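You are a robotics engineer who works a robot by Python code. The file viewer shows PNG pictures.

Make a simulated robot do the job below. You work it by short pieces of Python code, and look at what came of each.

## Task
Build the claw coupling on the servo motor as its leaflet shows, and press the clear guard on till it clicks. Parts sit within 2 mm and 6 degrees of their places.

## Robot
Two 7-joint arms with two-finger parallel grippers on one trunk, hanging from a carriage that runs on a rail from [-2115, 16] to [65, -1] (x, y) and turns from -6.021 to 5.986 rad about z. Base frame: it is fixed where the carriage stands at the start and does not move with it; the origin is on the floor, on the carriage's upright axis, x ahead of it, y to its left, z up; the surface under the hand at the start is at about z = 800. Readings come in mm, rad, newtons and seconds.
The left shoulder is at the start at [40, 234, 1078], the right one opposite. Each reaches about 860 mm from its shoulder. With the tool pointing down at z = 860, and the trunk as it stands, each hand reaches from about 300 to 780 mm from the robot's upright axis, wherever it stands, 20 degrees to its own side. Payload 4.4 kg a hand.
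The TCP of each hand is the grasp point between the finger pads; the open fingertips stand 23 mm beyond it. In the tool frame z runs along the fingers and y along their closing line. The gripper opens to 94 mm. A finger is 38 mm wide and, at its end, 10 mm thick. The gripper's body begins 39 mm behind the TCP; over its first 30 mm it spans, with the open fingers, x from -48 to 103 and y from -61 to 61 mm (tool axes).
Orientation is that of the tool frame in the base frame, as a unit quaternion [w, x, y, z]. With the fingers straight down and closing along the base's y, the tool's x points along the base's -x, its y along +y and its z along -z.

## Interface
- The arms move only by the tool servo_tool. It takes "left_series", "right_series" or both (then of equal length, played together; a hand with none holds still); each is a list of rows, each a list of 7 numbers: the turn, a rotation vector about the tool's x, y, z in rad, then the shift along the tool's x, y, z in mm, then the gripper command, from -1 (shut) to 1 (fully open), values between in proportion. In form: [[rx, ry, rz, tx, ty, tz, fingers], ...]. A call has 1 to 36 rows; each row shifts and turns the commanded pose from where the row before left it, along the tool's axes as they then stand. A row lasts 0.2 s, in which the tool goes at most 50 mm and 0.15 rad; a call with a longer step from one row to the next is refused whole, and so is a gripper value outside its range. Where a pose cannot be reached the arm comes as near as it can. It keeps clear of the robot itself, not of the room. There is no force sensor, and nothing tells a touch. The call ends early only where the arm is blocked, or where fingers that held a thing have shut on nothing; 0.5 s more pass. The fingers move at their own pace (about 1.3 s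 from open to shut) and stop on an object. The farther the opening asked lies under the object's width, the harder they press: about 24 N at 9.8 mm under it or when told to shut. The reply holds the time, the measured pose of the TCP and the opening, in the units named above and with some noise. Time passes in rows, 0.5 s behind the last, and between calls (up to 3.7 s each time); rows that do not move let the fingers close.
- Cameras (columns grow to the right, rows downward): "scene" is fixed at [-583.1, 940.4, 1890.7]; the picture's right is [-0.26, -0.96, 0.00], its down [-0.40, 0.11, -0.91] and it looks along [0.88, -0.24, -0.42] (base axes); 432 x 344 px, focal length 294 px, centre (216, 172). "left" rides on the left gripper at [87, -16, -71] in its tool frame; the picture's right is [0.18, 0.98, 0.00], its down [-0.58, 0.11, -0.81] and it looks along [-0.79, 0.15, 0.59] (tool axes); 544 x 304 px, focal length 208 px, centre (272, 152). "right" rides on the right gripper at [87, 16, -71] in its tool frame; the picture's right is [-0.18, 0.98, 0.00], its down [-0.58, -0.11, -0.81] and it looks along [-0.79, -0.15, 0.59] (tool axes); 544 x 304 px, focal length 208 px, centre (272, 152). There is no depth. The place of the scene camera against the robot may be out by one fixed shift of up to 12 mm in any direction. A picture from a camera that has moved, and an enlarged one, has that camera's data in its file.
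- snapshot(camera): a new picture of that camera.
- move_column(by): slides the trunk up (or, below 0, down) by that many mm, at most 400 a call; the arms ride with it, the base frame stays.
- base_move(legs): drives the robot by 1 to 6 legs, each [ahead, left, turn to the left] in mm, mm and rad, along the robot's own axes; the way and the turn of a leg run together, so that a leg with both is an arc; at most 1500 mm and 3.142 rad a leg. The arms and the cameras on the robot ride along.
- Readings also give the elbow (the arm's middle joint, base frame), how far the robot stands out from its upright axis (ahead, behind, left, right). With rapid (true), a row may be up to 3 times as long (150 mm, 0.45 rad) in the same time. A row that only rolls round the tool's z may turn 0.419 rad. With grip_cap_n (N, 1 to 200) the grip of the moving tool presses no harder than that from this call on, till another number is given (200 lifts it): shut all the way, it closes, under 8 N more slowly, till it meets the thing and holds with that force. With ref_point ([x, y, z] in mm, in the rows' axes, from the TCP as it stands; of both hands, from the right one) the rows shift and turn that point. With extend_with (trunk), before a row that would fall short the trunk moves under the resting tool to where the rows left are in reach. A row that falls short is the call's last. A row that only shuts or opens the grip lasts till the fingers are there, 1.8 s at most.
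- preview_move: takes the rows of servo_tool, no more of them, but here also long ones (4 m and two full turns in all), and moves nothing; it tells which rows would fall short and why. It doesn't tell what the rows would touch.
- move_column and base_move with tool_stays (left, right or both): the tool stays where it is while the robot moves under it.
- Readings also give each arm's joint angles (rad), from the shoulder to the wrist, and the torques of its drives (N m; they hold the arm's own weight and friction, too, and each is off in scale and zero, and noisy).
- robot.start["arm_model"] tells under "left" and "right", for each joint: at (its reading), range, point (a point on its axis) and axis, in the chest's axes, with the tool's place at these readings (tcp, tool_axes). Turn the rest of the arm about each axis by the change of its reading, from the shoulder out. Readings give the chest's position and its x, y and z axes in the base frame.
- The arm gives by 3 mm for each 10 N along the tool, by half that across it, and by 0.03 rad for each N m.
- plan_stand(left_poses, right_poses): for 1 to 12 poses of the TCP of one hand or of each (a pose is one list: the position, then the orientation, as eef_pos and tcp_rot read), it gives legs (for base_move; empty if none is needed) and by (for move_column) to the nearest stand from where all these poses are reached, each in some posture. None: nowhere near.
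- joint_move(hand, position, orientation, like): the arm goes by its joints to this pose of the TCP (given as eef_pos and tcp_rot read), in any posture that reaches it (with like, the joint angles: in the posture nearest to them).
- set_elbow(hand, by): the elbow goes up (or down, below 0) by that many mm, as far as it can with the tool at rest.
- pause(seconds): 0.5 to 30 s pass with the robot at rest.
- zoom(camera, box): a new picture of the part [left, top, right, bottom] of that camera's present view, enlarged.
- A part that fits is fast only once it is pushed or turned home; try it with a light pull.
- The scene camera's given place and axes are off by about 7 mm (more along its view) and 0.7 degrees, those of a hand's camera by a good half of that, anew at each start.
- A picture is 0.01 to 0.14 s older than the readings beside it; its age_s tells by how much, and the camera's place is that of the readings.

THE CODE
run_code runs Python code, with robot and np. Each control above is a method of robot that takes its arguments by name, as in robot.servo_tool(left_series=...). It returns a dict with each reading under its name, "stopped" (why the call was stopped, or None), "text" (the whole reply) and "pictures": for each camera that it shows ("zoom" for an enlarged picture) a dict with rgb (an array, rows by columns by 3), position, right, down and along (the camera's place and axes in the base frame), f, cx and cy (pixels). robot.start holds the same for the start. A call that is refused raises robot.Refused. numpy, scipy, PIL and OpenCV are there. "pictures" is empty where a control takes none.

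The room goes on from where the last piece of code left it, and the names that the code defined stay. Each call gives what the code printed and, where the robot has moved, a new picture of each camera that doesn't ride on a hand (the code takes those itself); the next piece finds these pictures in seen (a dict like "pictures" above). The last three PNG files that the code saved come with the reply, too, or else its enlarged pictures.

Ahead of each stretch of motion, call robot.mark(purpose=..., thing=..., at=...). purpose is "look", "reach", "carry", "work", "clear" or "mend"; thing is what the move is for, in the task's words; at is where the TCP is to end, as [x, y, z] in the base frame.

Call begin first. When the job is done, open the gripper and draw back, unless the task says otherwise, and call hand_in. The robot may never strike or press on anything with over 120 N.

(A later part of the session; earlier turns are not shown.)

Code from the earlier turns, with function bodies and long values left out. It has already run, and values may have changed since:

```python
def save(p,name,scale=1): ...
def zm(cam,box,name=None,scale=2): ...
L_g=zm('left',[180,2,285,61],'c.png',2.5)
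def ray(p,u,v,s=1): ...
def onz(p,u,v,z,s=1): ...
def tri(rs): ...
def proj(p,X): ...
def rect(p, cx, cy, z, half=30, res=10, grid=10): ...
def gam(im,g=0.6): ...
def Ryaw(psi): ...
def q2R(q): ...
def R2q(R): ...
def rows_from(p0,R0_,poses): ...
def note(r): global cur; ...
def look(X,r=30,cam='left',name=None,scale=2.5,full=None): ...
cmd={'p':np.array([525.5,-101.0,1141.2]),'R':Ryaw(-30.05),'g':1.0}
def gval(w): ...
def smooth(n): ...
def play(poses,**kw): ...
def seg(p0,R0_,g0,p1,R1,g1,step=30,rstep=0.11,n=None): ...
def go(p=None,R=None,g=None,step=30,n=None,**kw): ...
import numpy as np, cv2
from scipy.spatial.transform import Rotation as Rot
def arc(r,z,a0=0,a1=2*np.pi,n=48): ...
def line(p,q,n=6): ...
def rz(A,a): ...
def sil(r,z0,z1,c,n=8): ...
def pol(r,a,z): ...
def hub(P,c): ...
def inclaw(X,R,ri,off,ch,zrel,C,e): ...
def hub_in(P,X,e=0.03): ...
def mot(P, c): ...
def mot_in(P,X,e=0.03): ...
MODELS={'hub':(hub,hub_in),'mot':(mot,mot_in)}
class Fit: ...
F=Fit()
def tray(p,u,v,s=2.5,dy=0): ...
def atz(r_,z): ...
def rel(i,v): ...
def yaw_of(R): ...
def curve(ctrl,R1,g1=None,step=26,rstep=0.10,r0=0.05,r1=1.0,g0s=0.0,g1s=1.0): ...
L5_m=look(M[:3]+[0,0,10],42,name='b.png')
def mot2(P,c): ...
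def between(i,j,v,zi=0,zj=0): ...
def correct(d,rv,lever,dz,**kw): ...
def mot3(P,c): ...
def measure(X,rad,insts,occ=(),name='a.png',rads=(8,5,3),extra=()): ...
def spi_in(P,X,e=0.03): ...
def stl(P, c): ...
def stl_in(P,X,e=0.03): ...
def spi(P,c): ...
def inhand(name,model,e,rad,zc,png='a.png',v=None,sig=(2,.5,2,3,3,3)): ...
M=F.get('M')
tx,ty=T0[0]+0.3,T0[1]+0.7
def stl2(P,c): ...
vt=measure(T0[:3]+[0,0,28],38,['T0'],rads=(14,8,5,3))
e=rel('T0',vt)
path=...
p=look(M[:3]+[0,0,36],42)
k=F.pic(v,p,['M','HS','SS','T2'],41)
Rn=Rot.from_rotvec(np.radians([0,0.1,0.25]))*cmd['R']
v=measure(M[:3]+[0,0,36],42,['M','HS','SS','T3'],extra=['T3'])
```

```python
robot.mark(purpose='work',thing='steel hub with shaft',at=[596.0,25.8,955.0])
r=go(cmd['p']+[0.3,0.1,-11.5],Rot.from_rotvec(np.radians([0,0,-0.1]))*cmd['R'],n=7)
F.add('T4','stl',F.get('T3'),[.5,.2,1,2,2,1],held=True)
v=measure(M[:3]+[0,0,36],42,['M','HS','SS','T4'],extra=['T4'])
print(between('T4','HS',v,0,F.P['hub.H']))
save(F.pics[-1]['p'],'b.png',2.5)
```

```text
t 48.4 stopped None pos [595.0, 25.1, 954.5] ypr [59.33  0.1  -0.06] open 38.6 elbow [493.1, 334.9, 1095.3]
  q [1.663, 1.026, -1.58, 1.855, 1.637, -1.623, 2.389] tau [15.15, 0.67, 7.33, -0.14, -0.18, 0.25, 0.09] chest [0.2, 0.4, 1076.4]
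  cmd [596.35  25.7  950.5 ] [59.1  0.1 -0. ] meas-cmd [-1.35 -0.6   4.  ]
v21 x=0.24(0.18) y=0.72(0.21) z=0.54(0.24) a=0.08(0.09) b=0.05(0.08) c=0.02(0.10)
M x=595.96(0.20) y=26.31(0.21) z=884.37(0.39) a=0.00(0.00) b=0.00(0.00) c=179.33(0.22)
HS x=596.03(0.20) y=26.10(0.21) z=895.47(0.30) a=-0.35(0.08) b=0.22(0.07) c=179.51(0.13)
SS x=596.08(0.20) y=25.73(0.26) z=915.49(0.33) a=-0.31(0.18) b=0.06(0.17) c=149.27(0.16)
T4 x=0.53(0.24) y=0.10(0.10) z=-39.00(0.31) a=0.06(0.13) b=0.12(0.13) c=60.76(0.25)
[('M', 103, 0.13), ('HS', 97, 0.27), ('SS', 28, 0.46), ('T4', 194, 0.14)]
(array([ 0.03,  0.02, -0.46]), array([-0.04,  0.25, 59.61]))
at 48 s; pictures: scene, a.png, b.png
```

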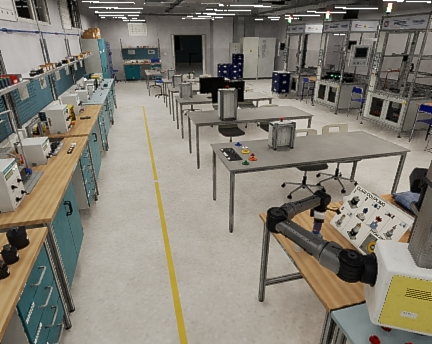

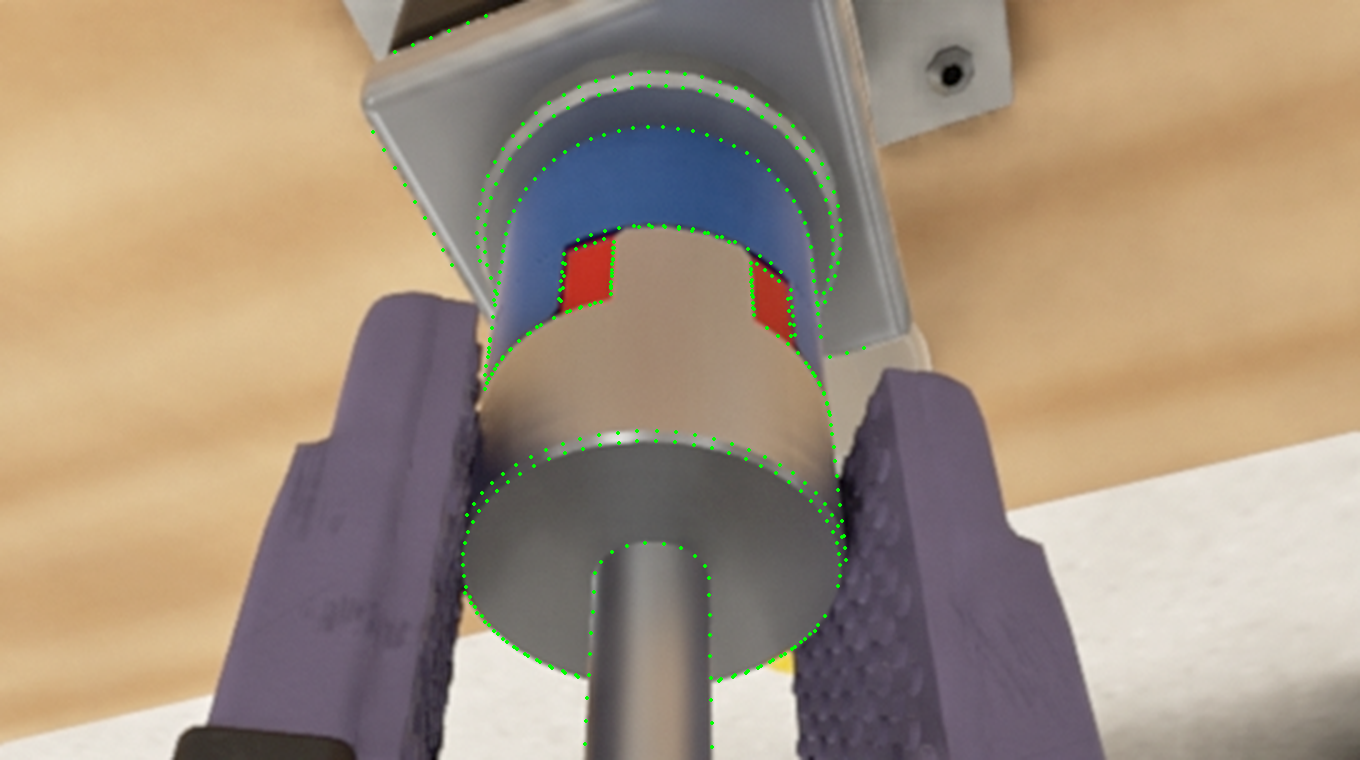

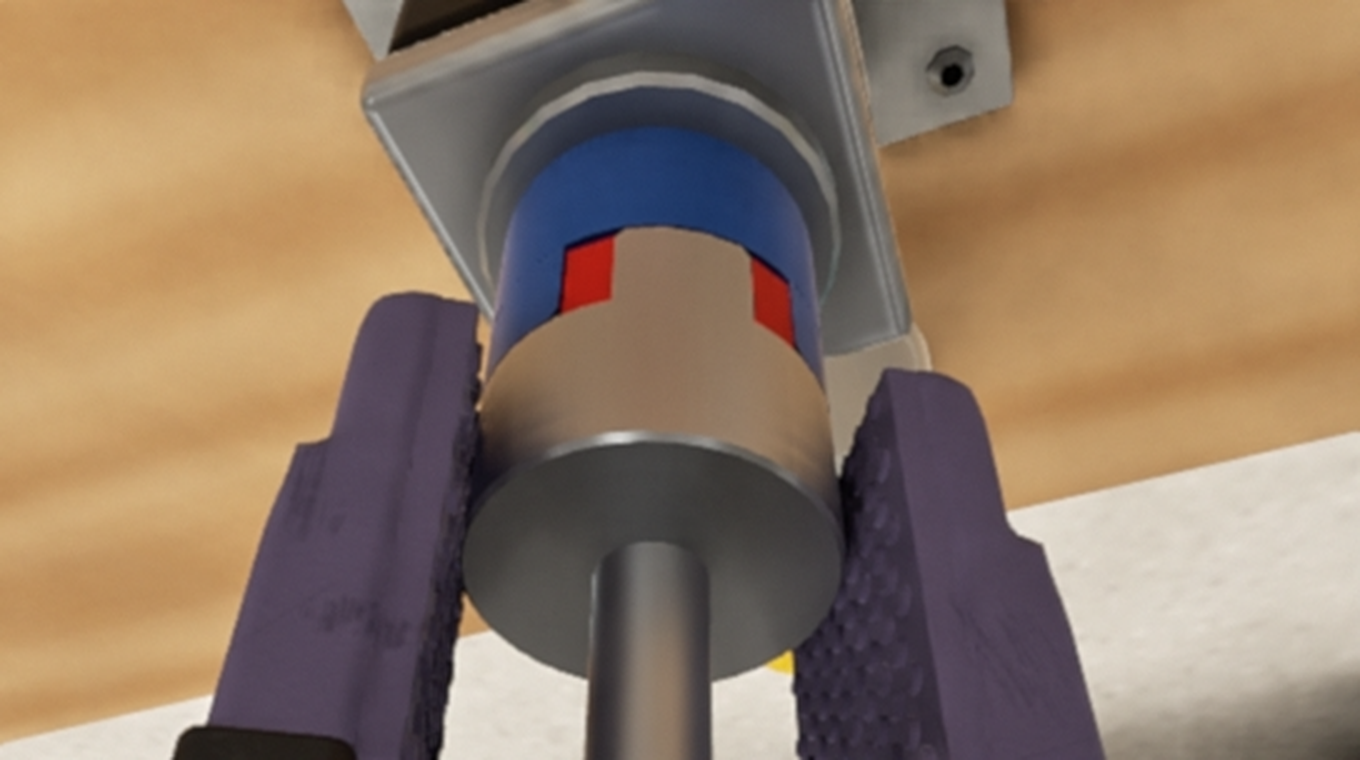

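```python
a_,A_=F.pose('T4',v);F.add('TS','stl',[*a_,0,0,119.8],[.5,.5,.5,1,1,2]);print(a_)
def grd(P,c):
    R,Ri,z1,Rc,z2,cc,z4,r1,r2,r3,rb,zb=[P['grd.'+k] for k in 'R Ri z1 Rc z2 cc z4 r1 r2 r3 rb zb'.split()]
    return np.vstack([arc(R,0,n=96),sil(R,0,z1,c,16),arc(Rc,z1,n=72),arc(Rc,z2,n=72),arc(Rc-cc,z2+cc,n=72),arc(r2,z4,n=36),arc(r3,z4,n=36)])
def grd_in(P,X,e=0.03):
    R,Ri,z1,Rc,z2,cc,z4,r1,r2,r3,rb,zb=[P['grd.'+k] for k in 'R Ri z1 Rc z2 cc z4 r1 r2 r3 rb zb'.split()]
    r=np.hypot(X[...,0],X[...,1]);z=X[...,2]
    return ((z>e)&(z<3)&(r<R-e)&(r>Ri))|((r>rb)&(((z>z1+e)&(z<z2+cc-e)&(r<Rc-e-np.maximum(0,z-z2)))|((z>z2)&(z<z4-.2)&(r<r1))))
MODELS['grd']=(grd,grd_in)
for k,v_,sg in [('R',27.5,1),('Ri',24.4,0),('z1',68,5),('Rc',27.5,1),('z2',73,5),('cc',1.5,.5),('z4',77,5),('r1',14,0),('r2',11.7,.5),('r3',9.2,.5),('rb',6.3,0),('zb',74,0)]: F.par('grd.'+k,v_,sg)
q=F.fix('v0',L_g);x=onz(q,725,268,799.6,2.5);print(x,[onz(q,672,537,z,2.5) for z in (870,875,880)])
x=onz(q,672,537,876.6,2.5)
F.add('G0','grd',[x[0],x[1],799.6,0,0,0],[5,5,.3,0,0,0])
kg=F.pic('v0',L_g,['G0'],94)
F.run([kg],(10,8,5,3,2),free=['G0','grd'],only=True);F.show('G0','grd');F.over(kg,'a.png')
kg2=F.pic('v5',L5_m,['G0'],42,['M','H2']);F.over(kg2,'b.png')
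kk=[i for i,q in enumerate(F.pics) if q['v']=='v16'][0]
kg3=F.pic('v16',F.pics[kk]['p'],['G0'],60,['M','HS','SS']);F.over(kg3,'c.png')
```

```text
[596.07  26.19 915.41]
[594.46 129.44 799.6 ] [array([596.84, 129.98, 870.  ]), array([594.23, 130.46, 875.  ]), array([591.61, 130.94, 880.  ])]
G0 x=594.59(0.16) y=130.45(0.04) z=799.60(0.30) a=0.00(0.00) b=0.00(0.00) c=0.00(0.00)
grd R=27.82(0.06) Ri=24.40(0.00) z1=67.60(0.26) Rc=27.99(0.04) z2=71.08(0.21) cc=1.52(0.04) z4=75.69(0.21) r1=14.00(0.00) r2=11.78(0.04) r3=9.12(0.04) rb=6.30(0.00) zb=74.00(0.00)
at 48 s; pictures: a.png, b.png, c.png
```

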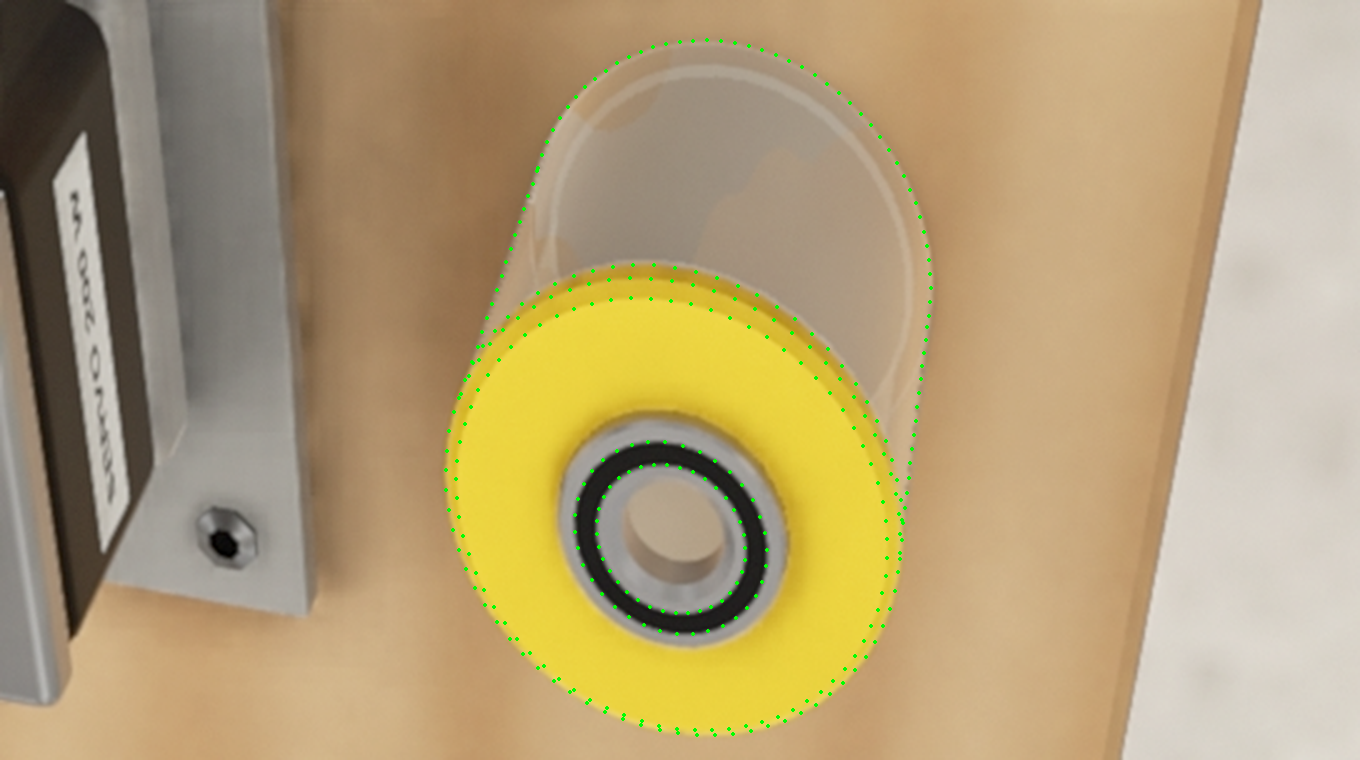

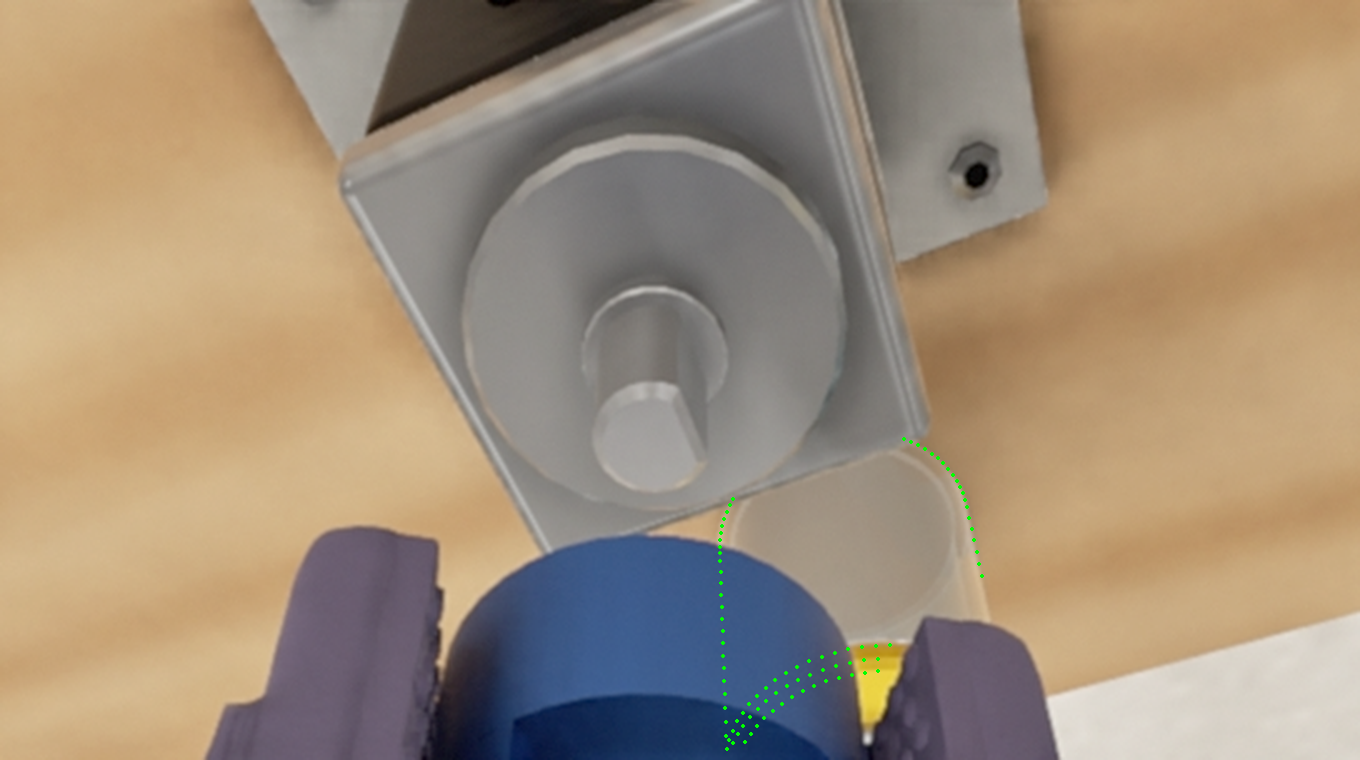

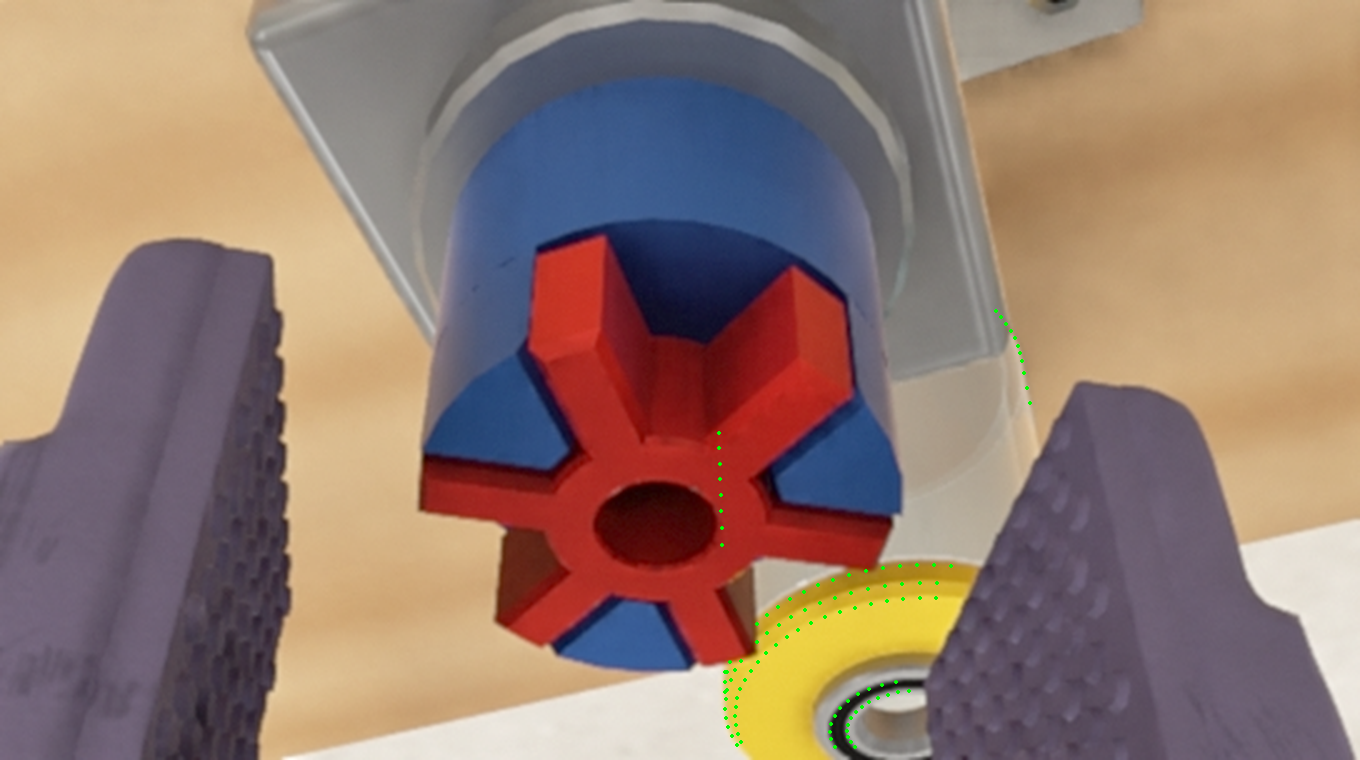

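```python
F.pics[kg2]['insts']=[];F.pics[kg3]['insts']=[]
G0=F.get('G0');gx,gy=G0[0]+0.6,G0[1]+0.1
robot.mark(purpose='clear',thing='steel hub with shaft',at=[596.0,26.0,1020.0])
p1=cmd['p']+[0,0,3.5]
r=play([(p1,cmd['R'],-1.0),(p1,cmd['R'],gval(78))])
v=measure(M[:3]+[0,0,42],46,['M','HS','SS','TS'],extra=['TS'])
print(between('TS','HS',v,0,F.P['hub.H']))
path=curve([[596,25.7,1060],[596,25.7,1085],[gx,gy,1090],[gx,gy,1060],[gx,gy,960],[gx,gy,920],[gx,gy,873.5]],Ryaw(0),step=20,r0=0.1,r1=0.68,rstep=0.095)
for p_ in path: print(p_[0],round(yaw_of(p_[1]),1),p_[1].inv().apply(np.array([596,26.2,987])-p_[0]))
print(robot.preview_move(left_series=rows_from(cmd['p'],cmd['R'],path))['text'])
```

```text
t 49.7 stopped None pos [594.6, 24.4, 955.4] ypr [59.33  0.1  -0.06] open 77.6 elbow [493.2, 334.5, 1094.4]
  q [1.662, 1.025, -1.58, 1.855, 1.635, -1.621, 2.391] tau [19.01, 0.66, 9.33, -0.16, -0.05, 0.02, 0.12] chest [0.0, 0.2, 1076.2]
  cmd [596.35  25.7  954.  ] [59.1  0.1 -0. ] meas-cmd [-1.75 -1.3   1.4 ]
v22 x=-0.17(0.17) y=0.27(0.20) z=-0.05(0.23) a=-0.01(0.09) b=0.03(0.08) c=-0.01(0.10)
M x=595.97(0.18) y=26.32(0.20) z=884.38(0.37) a=0.00(0.00) b=0.00(0.00) c=179.33(0.22)
HS x=596.04(0.18) y=26.10(0.20) z=895.48(0.29) a=-0.36(0.08) b=0.22(0.07) c=179.52(0.13)
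SS x=596.08(0.19) y=25.74(0.25) z=915.49(0.31) a=-0.32(0.18) b=0.07(0.16) c=149.28(0.15)
TS x=596.07(0.20) y=25.98(0.24) z=915.44(0.30) a=-0.10(0.17) b=0.20(0.15) c=120.04(0.30)
[('M', 114, 0.13), ('HS', 91, 0.19), ('SS', 24, 0.42), ('TS', 219, 0.14)]
(array([ 0.05,  0.24, -0.49]), array([-0.02,  0.25, 59.48]))
[596.32  25.71 964.62] 59.1 [ -0.24   0.55 -22.38]
[596.27  25.84 977.85] 59.1 [-0.16  0.43 -9.15]
[596.22  26.39 993.36] 57.8 [0.27 0.08 6.36]
[ 596.16   28.05 1010.79] 52.7 [ 1.55 -1.03 23.79]
[ 596.07   32.22 1029.51] 47.2 [ 4.42 -4.09 42.5 ]
[ 595.95   41.38 1047.83] 41.2 [  9.91 -11.52  60.82]
[ 595.78   58.02 1061.29] 34.9 [ 17.96 -26.29  74.29]
[ 595.59   79.96 1063.71] 28.3 [ 25.12 -47.56  76.7 ]
[ 595.43  100.04 1053.35] 21.7 [ 26.72 -68.85  66.33]
[ 595.32  113.67 1034.94] 15.0 [ 21.95 -84.68  47.93]
[ 595.25  121.72 1013.57] 8.3 [ 13.1  -94.62  26.56]
[595.22 126.24 991.63] 1.8 [   2.39 -100.01    4.63]
[595.2  128.65 970.12] 0.0 [  -0.8  -102.45  -16.88]
[595.19 129.83 949.58] 0.0 [  -0.81 -103.63  -37.42]
[595.19 130.33 930.38] 0.0 [  -0.81 -104.13  -56.62]
[595.19 130.5  912.87] 0.0 [  -0.81 -104.3   -74.13]
[595.19 130.54 897.35] 0.0 [  -0.81 -104.34  -89.65]
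[595.19 130.55 884.12] 0.0 [  -0.81 -104.35 -102.88]
[595.19 130.55 873.5 ] 0.0 [  -0.81 -104.35 -113.5 ]
every row is in reach
at 50 s; pictures: scene, a.png
```

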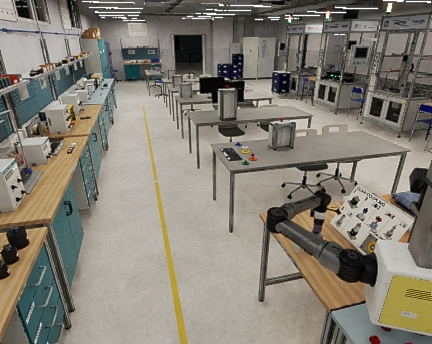

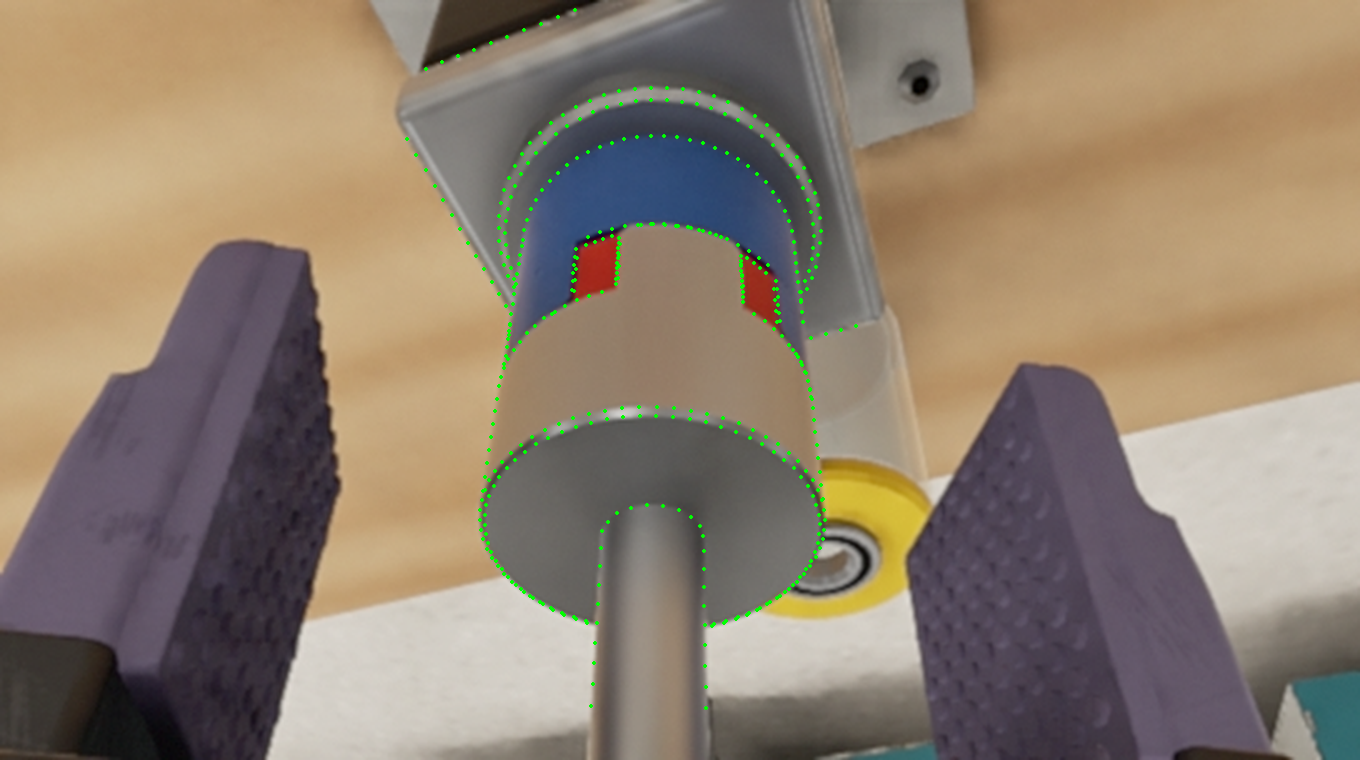

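```python
robot.mark(purpose='reach',thing='clear guard',at=[float(gx),float(gy),873.5])
r=play(path)
vg=measure(G0[:3]+[0,0,48],52,['G0'],rads=(12,8,5,3));F.show('grd')
print(rel('G0',vg))
save(robot.snapshot(camera='left')['pictures']['left'],'b.png',2)
```

```text
t 54.1 stopped None pos [593.3, 129.9, 874.2] ypr [ 0.    0.23 -0.11] open 77.6 elbow [446.2, 421.5, 1068.6]
  q [1.515, 1.29, -1.623, 1.951, 1.52, -1.478, 1.189] tau [14.97, 0.86, 9.45, 1.64, 0.08, -0.2, 0.17] chest [0.0, 0.3, 1076.2]
  cmd [595.19 130.55 873.5 ] [ 0.  0. -0.] meas-cmd [-1.89 -0.65  0.7 ]
v23 x=0.47(0.30) y=1.53(0.30) z=-0.25(0.29) a=-0.02(0.06) b=-0.01(0.07) c=0.00(0.12)
G0 x=594.61(0.32) y=130.14(0.30) z=799.62(0.29) a=0.00(0.00) b=0.00(0.00) c=0.00(0.00)
[('G0', 291, 0.14)]
grd R=27.88(0.06) Ri=24.40(0.00) z1=67.10(0.22) Rc=27.97(0.05) z2=70.84(0.20) cc=1.51(0.03) z4=75.51(0.21) r1=14.00(0.00) r2=11.76(0.04) r3=9.13(0.04) rb=6.30(0.00) zb=74.00(0.00)
[  1.16  -1.22 -73.99   0.07  -0.2    0.  ]
at 54 s; pictures: scene, a.png, b.png
```

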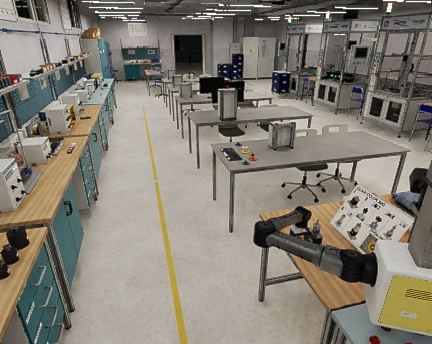

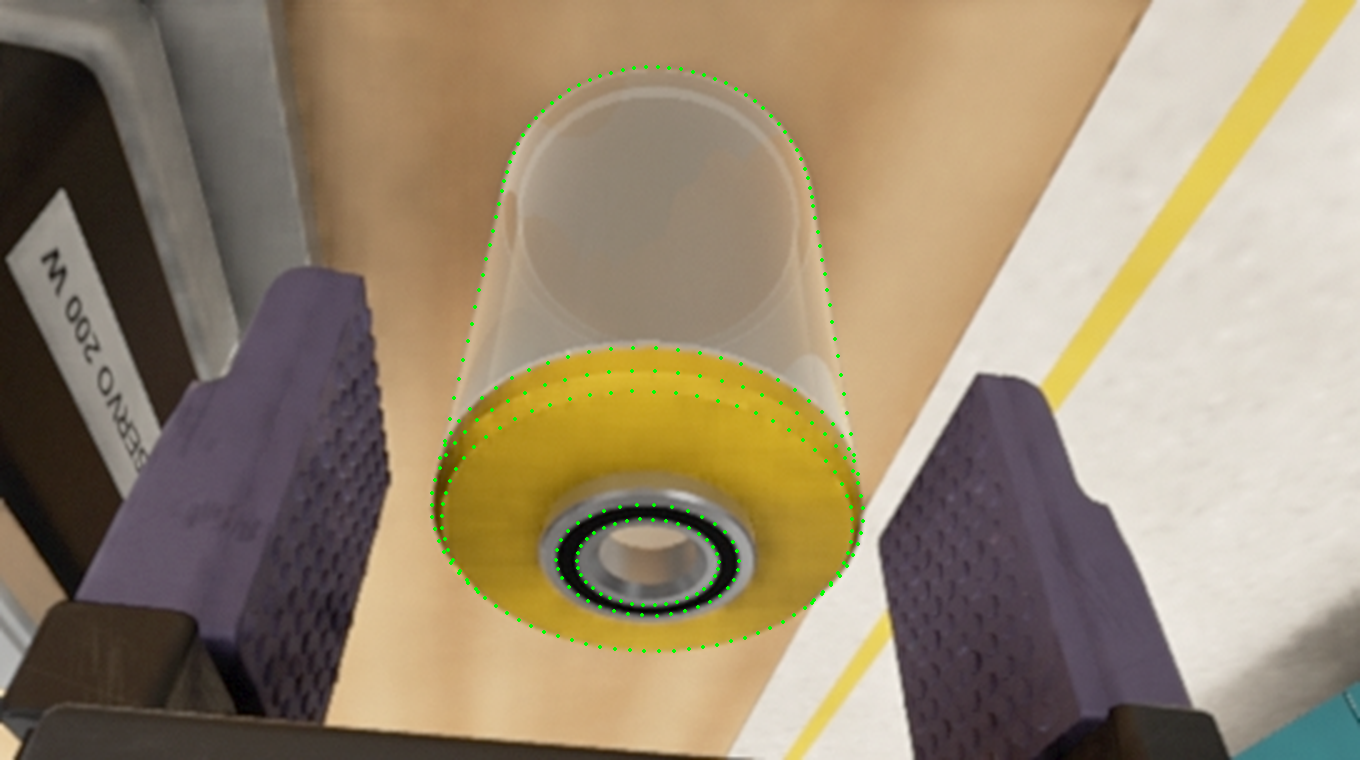

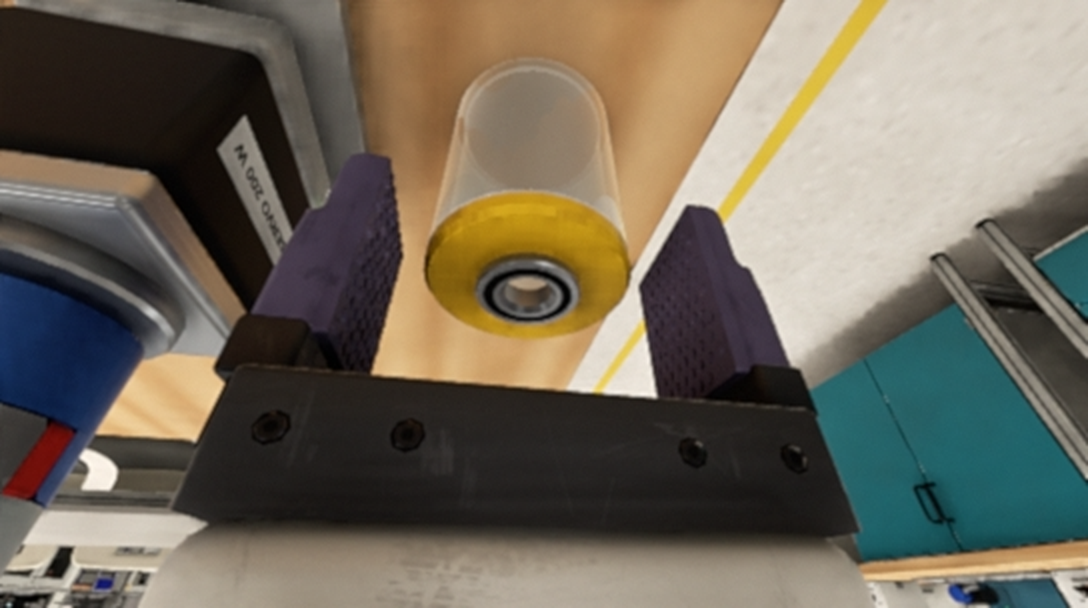

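```python
e=rel('G0',vg);e[1]=0;e[5]=0
r=play([(cmd['p'],cmd['R'],-1.0)])
inhand('G1','grd',e,52,-26,sig=(2,.5,2,3,3,0))
t=zm('left',[0,120,240,256],'b.png',2.5)
path=curve([[gx,gy,1000],[gx,gy,1080],[gx,gy,1125],[596,90,1120],[595.6,26.3,1110],[595.6,26.3,1100],[595.6,26.3,1050],[595.6,26.3,1028]],Ryaw(0),step=22)
for p_ in path: print(p_[0],'bottom',p_[0][2]-74)
print(robot.preview_move(left_series=rows_from(cmd['p'],cmd['R'],path))['text'])
```

```text
t 55.4 stopped None pos [593.2, 129.6, 874.4] ypr [ 0.    0.23 -0.11] open 54.9 elbow [444.6, 418.0, 1067.3]
  q [1.515, 1.29, -1.623, 1.951, 1.52, -1.478, 1.189] tau [14.46, 1.28, 9.28, 0.71, 0.04, -0.02, 0.02] chest [0.0, 0.2, 1076.2]
  cmd [595.19 130.55 873.5 ] [ 0.  0. -0.] meas-cmd [-1.99 -0.95  0.9 ]
G1 x=1.11(0.08) y=0.13(0.07) z=-74.32(0.07) a=0.04(0.06) b=-0.16(0.06) c=0.00(0.00)
283 0.14138843963884568
[595.19 130.55 886.  ] bottom 812.004024607096
[595.19 130.54 901.84] bottom 827.8375230680685
[595.19 130.53 920.56] bottom 846.5565598804817
[595.19 130.47 941.72] bottom 867.7171252340045
[595.19 130.28 964.87] bottom 890.8746295966514
[595.2  129.77 989.58] bottom 915.5811981403881
[ 595.21  128.56 1015.37] bottom 941.3732332906383
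[ 595.25  125.87 1041.72] bottom 967.7166796396466
[ 595.31  120.02 1067.74] bottom 993.7446842373131
[ 595.42  107.58 1090.93] bottom 1016.932375814758
[ 595.54   85.94 1104.24] bottom 1030.2388543591667
[ 595.62   61.49 1103.76] bottom 1029.7645029212777
[ 595.63   41.51 1092.55] bottom 1018.5547413485324
[ 595.61   30.61 1074.65] bottom 1000.6533641699368
[ 595.6    27.06 1056.32] bottom 982.317371215752
[ 595.6    26.35 1040.5 ] bottom 966.5038439406071
[ 595.6   26.3 1028. ] bottom 954.0
every row is in reach
at 55 s; pictures: scene, a.png, b.png
```

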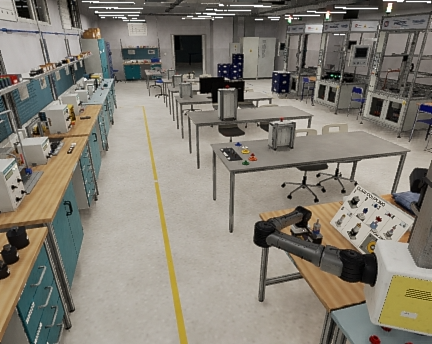

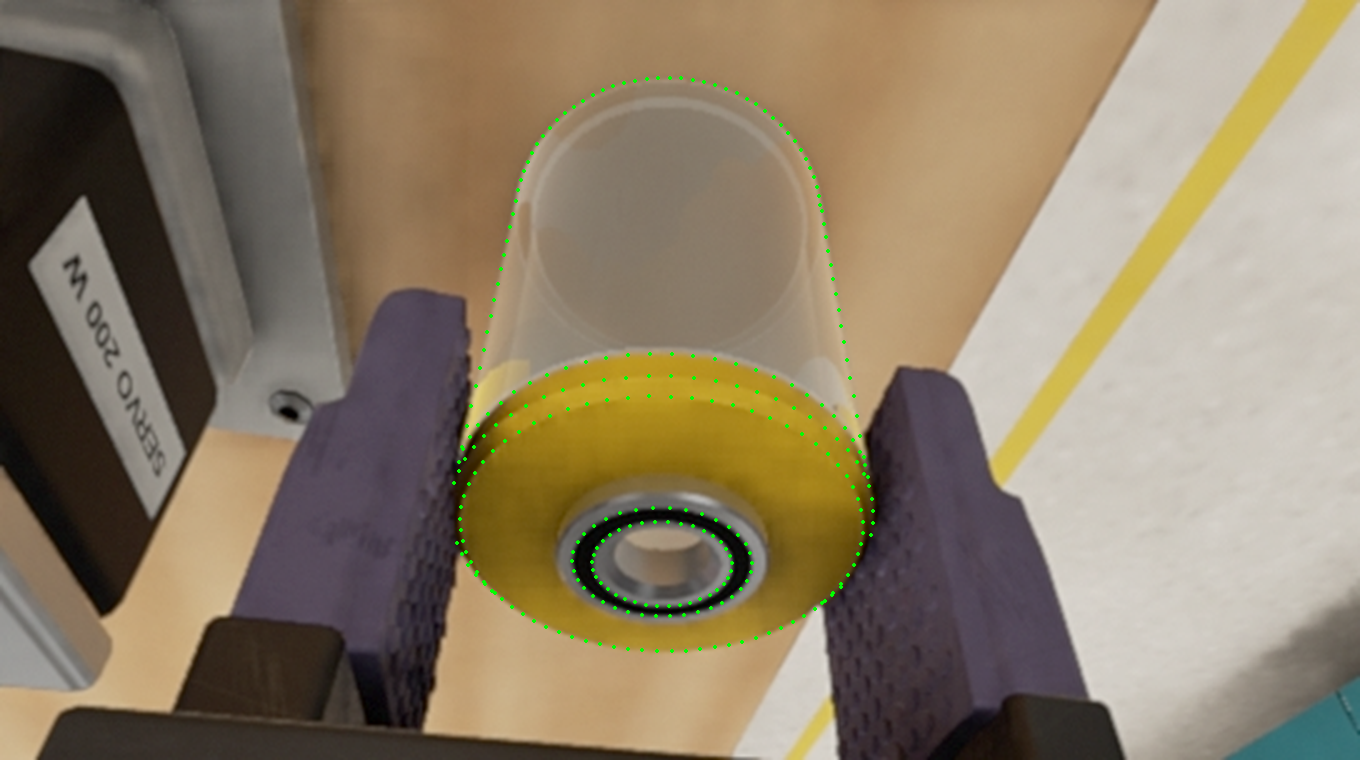

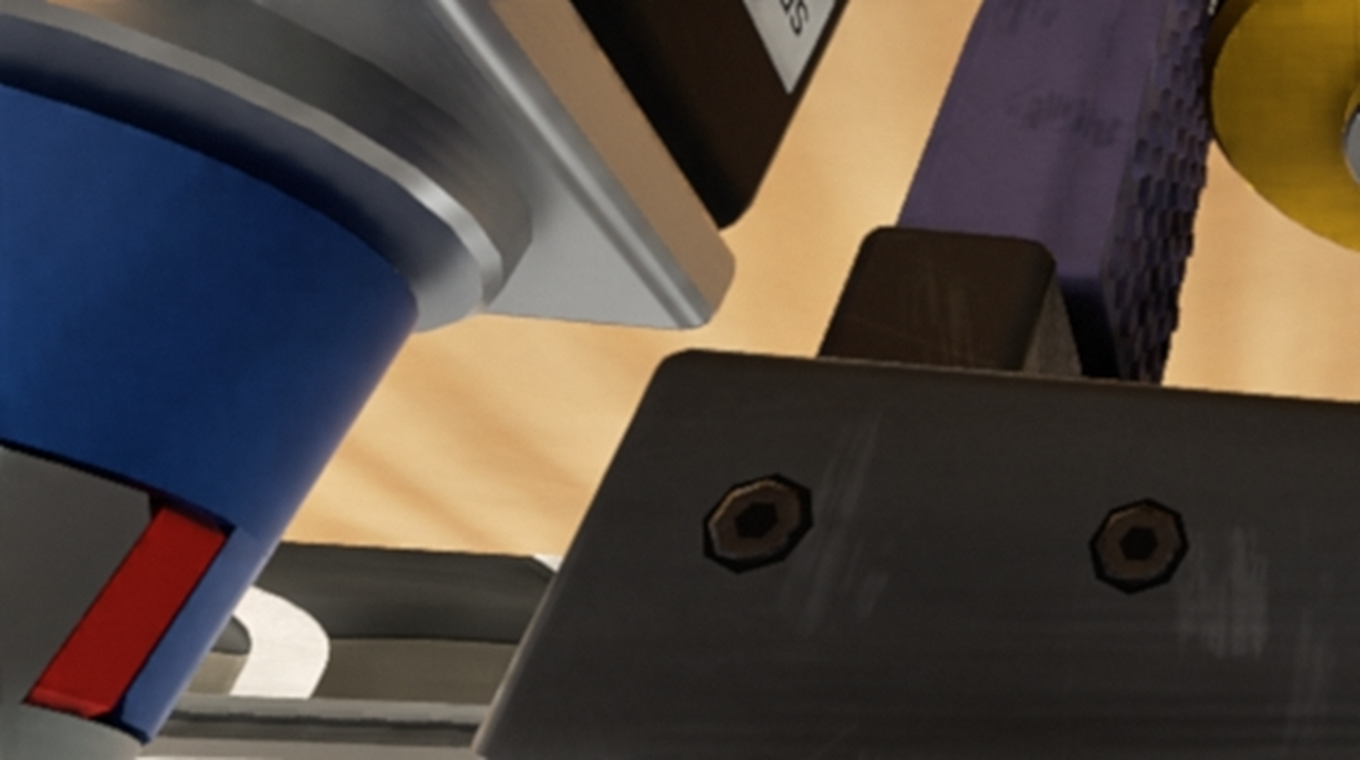

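```python
robot.mark(purpose='carry',thing='clear guard',at=[595.6,26.3,959.0])
r=play(path)
v=inhand('G2','grd',F.get('G1'),52,-26,png='b.png',sig=(2,.5,2,3,3,0))
p=look(M[:3]+[0,0,45],58);k=F.pic(v,p,['M','HS','TS','G2'],57,['SS'])
F.run([k],(6,4,3),free=[v],only=True);F.run([k],(3,2,2));F.show(v,'M','TS','G2');F.over(k,'a.png')
print('bearing',between('G2','TS',v,67,71.8),'rim',between('G2','M',v,0,7))
```

```text
t 59.2 stopped None pos [592.9, 26.7, 1027.4] ypr [ 0.    0.23 -0.11] open 54.9 elbow [492.9, 331.8, 1126.9]
  q [1.791, 1.007, -1.545, 1.817, 1.742, -1.745, 1.351] tau [19.23, -0.95, 9.45, 0.01, 0.0, 0.02, 0.02] chest [-0.3, 0.3, 1076.5]
  cmd [ 595.6   26.3 1028. ] [ 0.  0. -0.] meas-cmd [-2.7  0.4 -0.6]
G2 x=1.40(0.09) y=0.28(0.07) z=-74.47(0.08) a=0.13(0.06) b=-0.26(0.06) c=0.00(0.00)
282 0.1815170006789491
v25 x=-0.08(0.26) y=-0.47(0.24) z=0.37(0.29) a=-0.04(0.09) b=0.05(0.09) c=-0.01(0.11)
M x=595.89(0.17) y=26.15(0.17) z=884.62(0.33) a=0.00(0.00) b=0.00(0.00) c=179.35(0.22)
TS x=596.03(0.18) y=25.99(0.18) z=915.39(0.26) a=-0.07(0.12) b=0.10(0.13) c=120.05(0.25)
G2 x=1.36(0.20) y=0.23(0.10) z=-74.36(0.25) a=0.11(0.06) b=-0.24(0.07) c=0.00(0.00)
bearing (array([  1.14,  -0.3 , -32.56]), array([  0.1 ,   0.12, 120.16])) rim (array([  0.91,  -0.22, -61.14]), array([  0.05,   0.  , 179.47]))
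at 59 s; pictures: scene, b.png, a.png
```

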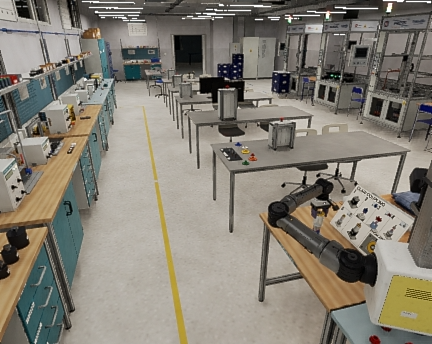

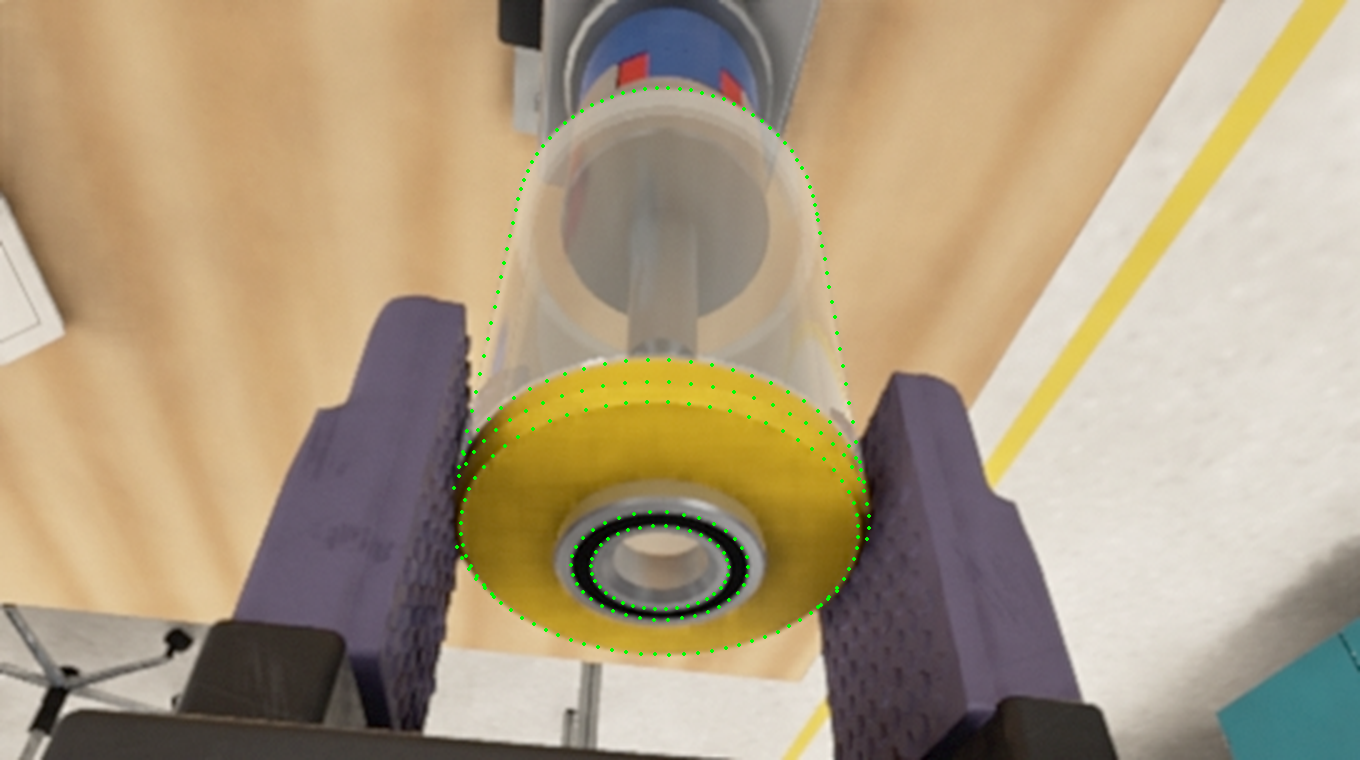

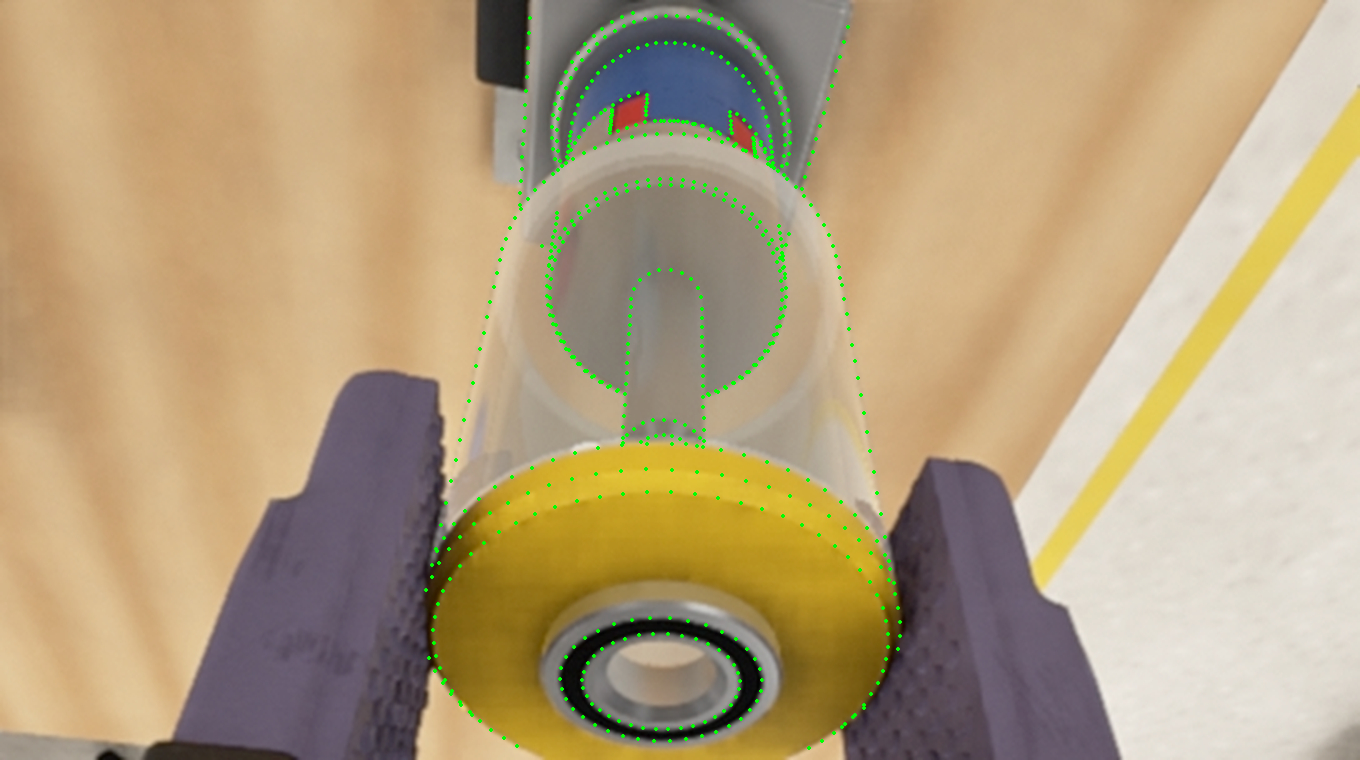

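```python
r=correct([0.4,-0.15],[0,0,0],74,-29.5,step=8)
v=measure(M[:3]+[0,0,52],62,['M','HS','TS','G2'],['SS'],rads=(6,4,3))
print('bearing',between('G2','TS',v,67,71.8),'rim',between('G2','M',v,0,7))
```

```text
t 60.3 stopped None pos [593.5, 25.2, 996.8] ypr [ 0.    0.23 -0.11] open 54.9 elbow [493.3, 335.3, 1120.5]
  q [1.759, 1.016, -1.588, 1.834, 1.707, -1.681, 1.351] tau [18.47, -0.87, 10.01, 0.03, -0.08, -0.07, 0.12] chest [-0.1, 0.2, 1076.7]
  cmd [596.    26.15 998.5 ] [ 0.  0. -0.] meas-cmd [-2.5  -0.95 -1.7 ]
v26 x=1.07(0.24) y=0.08(0.20) z=-0.24(0.30) a=0.02(0.08) b=0.00(0.09) c=-0.01(0.11)
M x=595.85(0.17) y=26.15(0.17) z=884.63(0.33) a=0.00(0.00) b=0.00(0.00) c=179.36(0.22)
HS x=595.97(0.17) y=26.10(0.17) z=895.47(0.25) a=-0.35(0.08) b=0.21(0.06) c=179.54(0.12)
TS x=596.00(0.18) y=26.00(0.17) z=915.41(0.25) a=-0.08(0.11) b=0.04(0.12) c=120.03(0.23)
G2 x=1.34(0.20) y=0.22(0.09) z=-74.36(0.25) a=0.10(0.05) b=-0.21(0.06) c=0.00(0.00)
[('M', 108, 0.16), ('HS', 67, 0.22), ('TS', 185, 0.24), ('G2', 283, 0.15)]
bearing (array([ 0.1 ,  0.88, -2.72]), array([ -0.15,   0.12, 120.16])) rim (array([ -0.24,   0.88, -31.3 ]), array([ -0.18,  -0.08, 179.49]))
at 60 s; pictures: scene, a.png
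```

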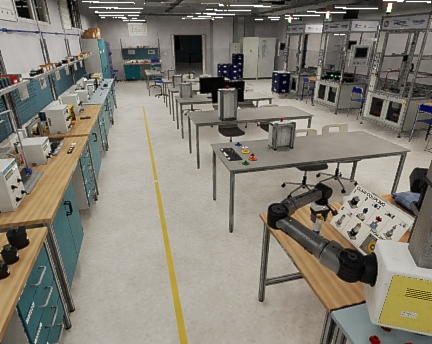

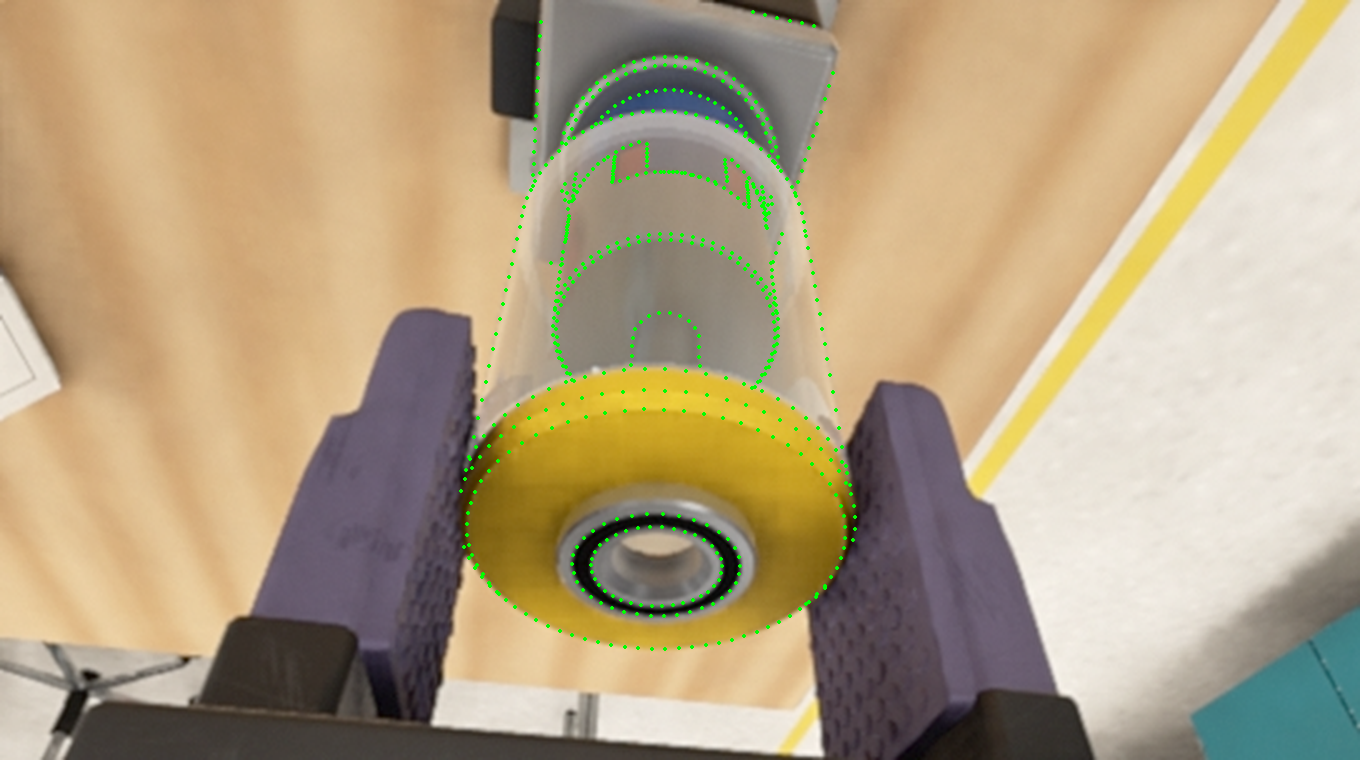

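```python
r=play([(cmd['p']+[0,0.4,-dz],cmd['R'],-1.0) for dz in (0.8,2,3.4,5,7,9.5,12)])
if r['left_eef_pos'][2]-cmd['p'][2]<3.5 and r['left_joint torques'][0]>16:
    r=go(cmd['p']+[0,0,-17],n=5)
F.add('G3','grd',F.get('G2'),[.5,.3,1,2,2,0],held=True)
v=measure(M[:3]+[0,0,40],58,['M','TS','G3'],['HS','SS'],rads=(6,4,3),extra=['G3'])
print('bearing',between('G3','TS',v,67,71.8),'rim',between('G3','M',v,0,7))
save(F.pics[-1]['p'],'b.png',2.5)
```

```text
t 62.0 stopped None pos [595.4, 25.3, 986.0] ypr [ 0.    0.23 -0.11] open 54.9 elbow [495.6, 337.1, 1114.6]
  q [1.738, 1.021, -1.593, 1.84, 1.691, -1.663, 1.347] tau [17.98, -1.46, 8.88, -0.31, -0.03, -0.05, 0.05] chest [-0.1, 0.2, 1076.7]
  cmd [596.    26.55 986.5 ] [ 0.  0. -0.] meas-cmd [-0.6  -1.25 -0.5 ]
t 63.5 stopped None pos [594.5, 24.6, 969.7] ypr [ 0.    0.23 -0.11] open 54.9 elbow [494.1, 333.9, 1104.7]
  q [1.709, 1.026, -1.6, 1.848, 1.667, -1.635, 1.349] tau [18.84, -0.61, 9.93, -0.64, 0.14, -0.03, 0.11] chest [-0.1, 0.2, 1076.7]
  cmd [596.    26.55 969.5 ] [ 0.  0. -0.] meas-cmd [-1.5  -1.95  0.2 ]
v27 x=-0.47(0.22) y=0.35(0.17) z=-0.57(0.25) a=0.09(0.07) b=-0.18(0.09) c=-0.03(0.11)
M x=595.86(0.17) y=26.15(0.16) z=884.60(0.32) a=0.00(0.00) b=0.00(0.00) c=179.36(0.22)
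TS x=596.05(0.17) y=26.02(0.16) z=915.43(0.25) a=-0.02(0.09) b=0.06(0.11) c=120.02(0.22)
G3 x=1.27(0.19) y=0.19(0.11) z=-74.35(0.25) a=0.10(0.07) b=-0.17(0.08) c=0.00(0.00)
[('M', 77, 0.3), ('TS', 151, 0.25), ('G3', 260, 0.14)]
bearing (array([-0.59, -0.26, 26.05]), array([ -0.19,   0.04, 120.2 ])) rim (array([-1.04, -0.29, -2.58]), array([ -0.26,  -0.17, 179.53]))
at 63 s; pictures: scene, a.png, b.png
```

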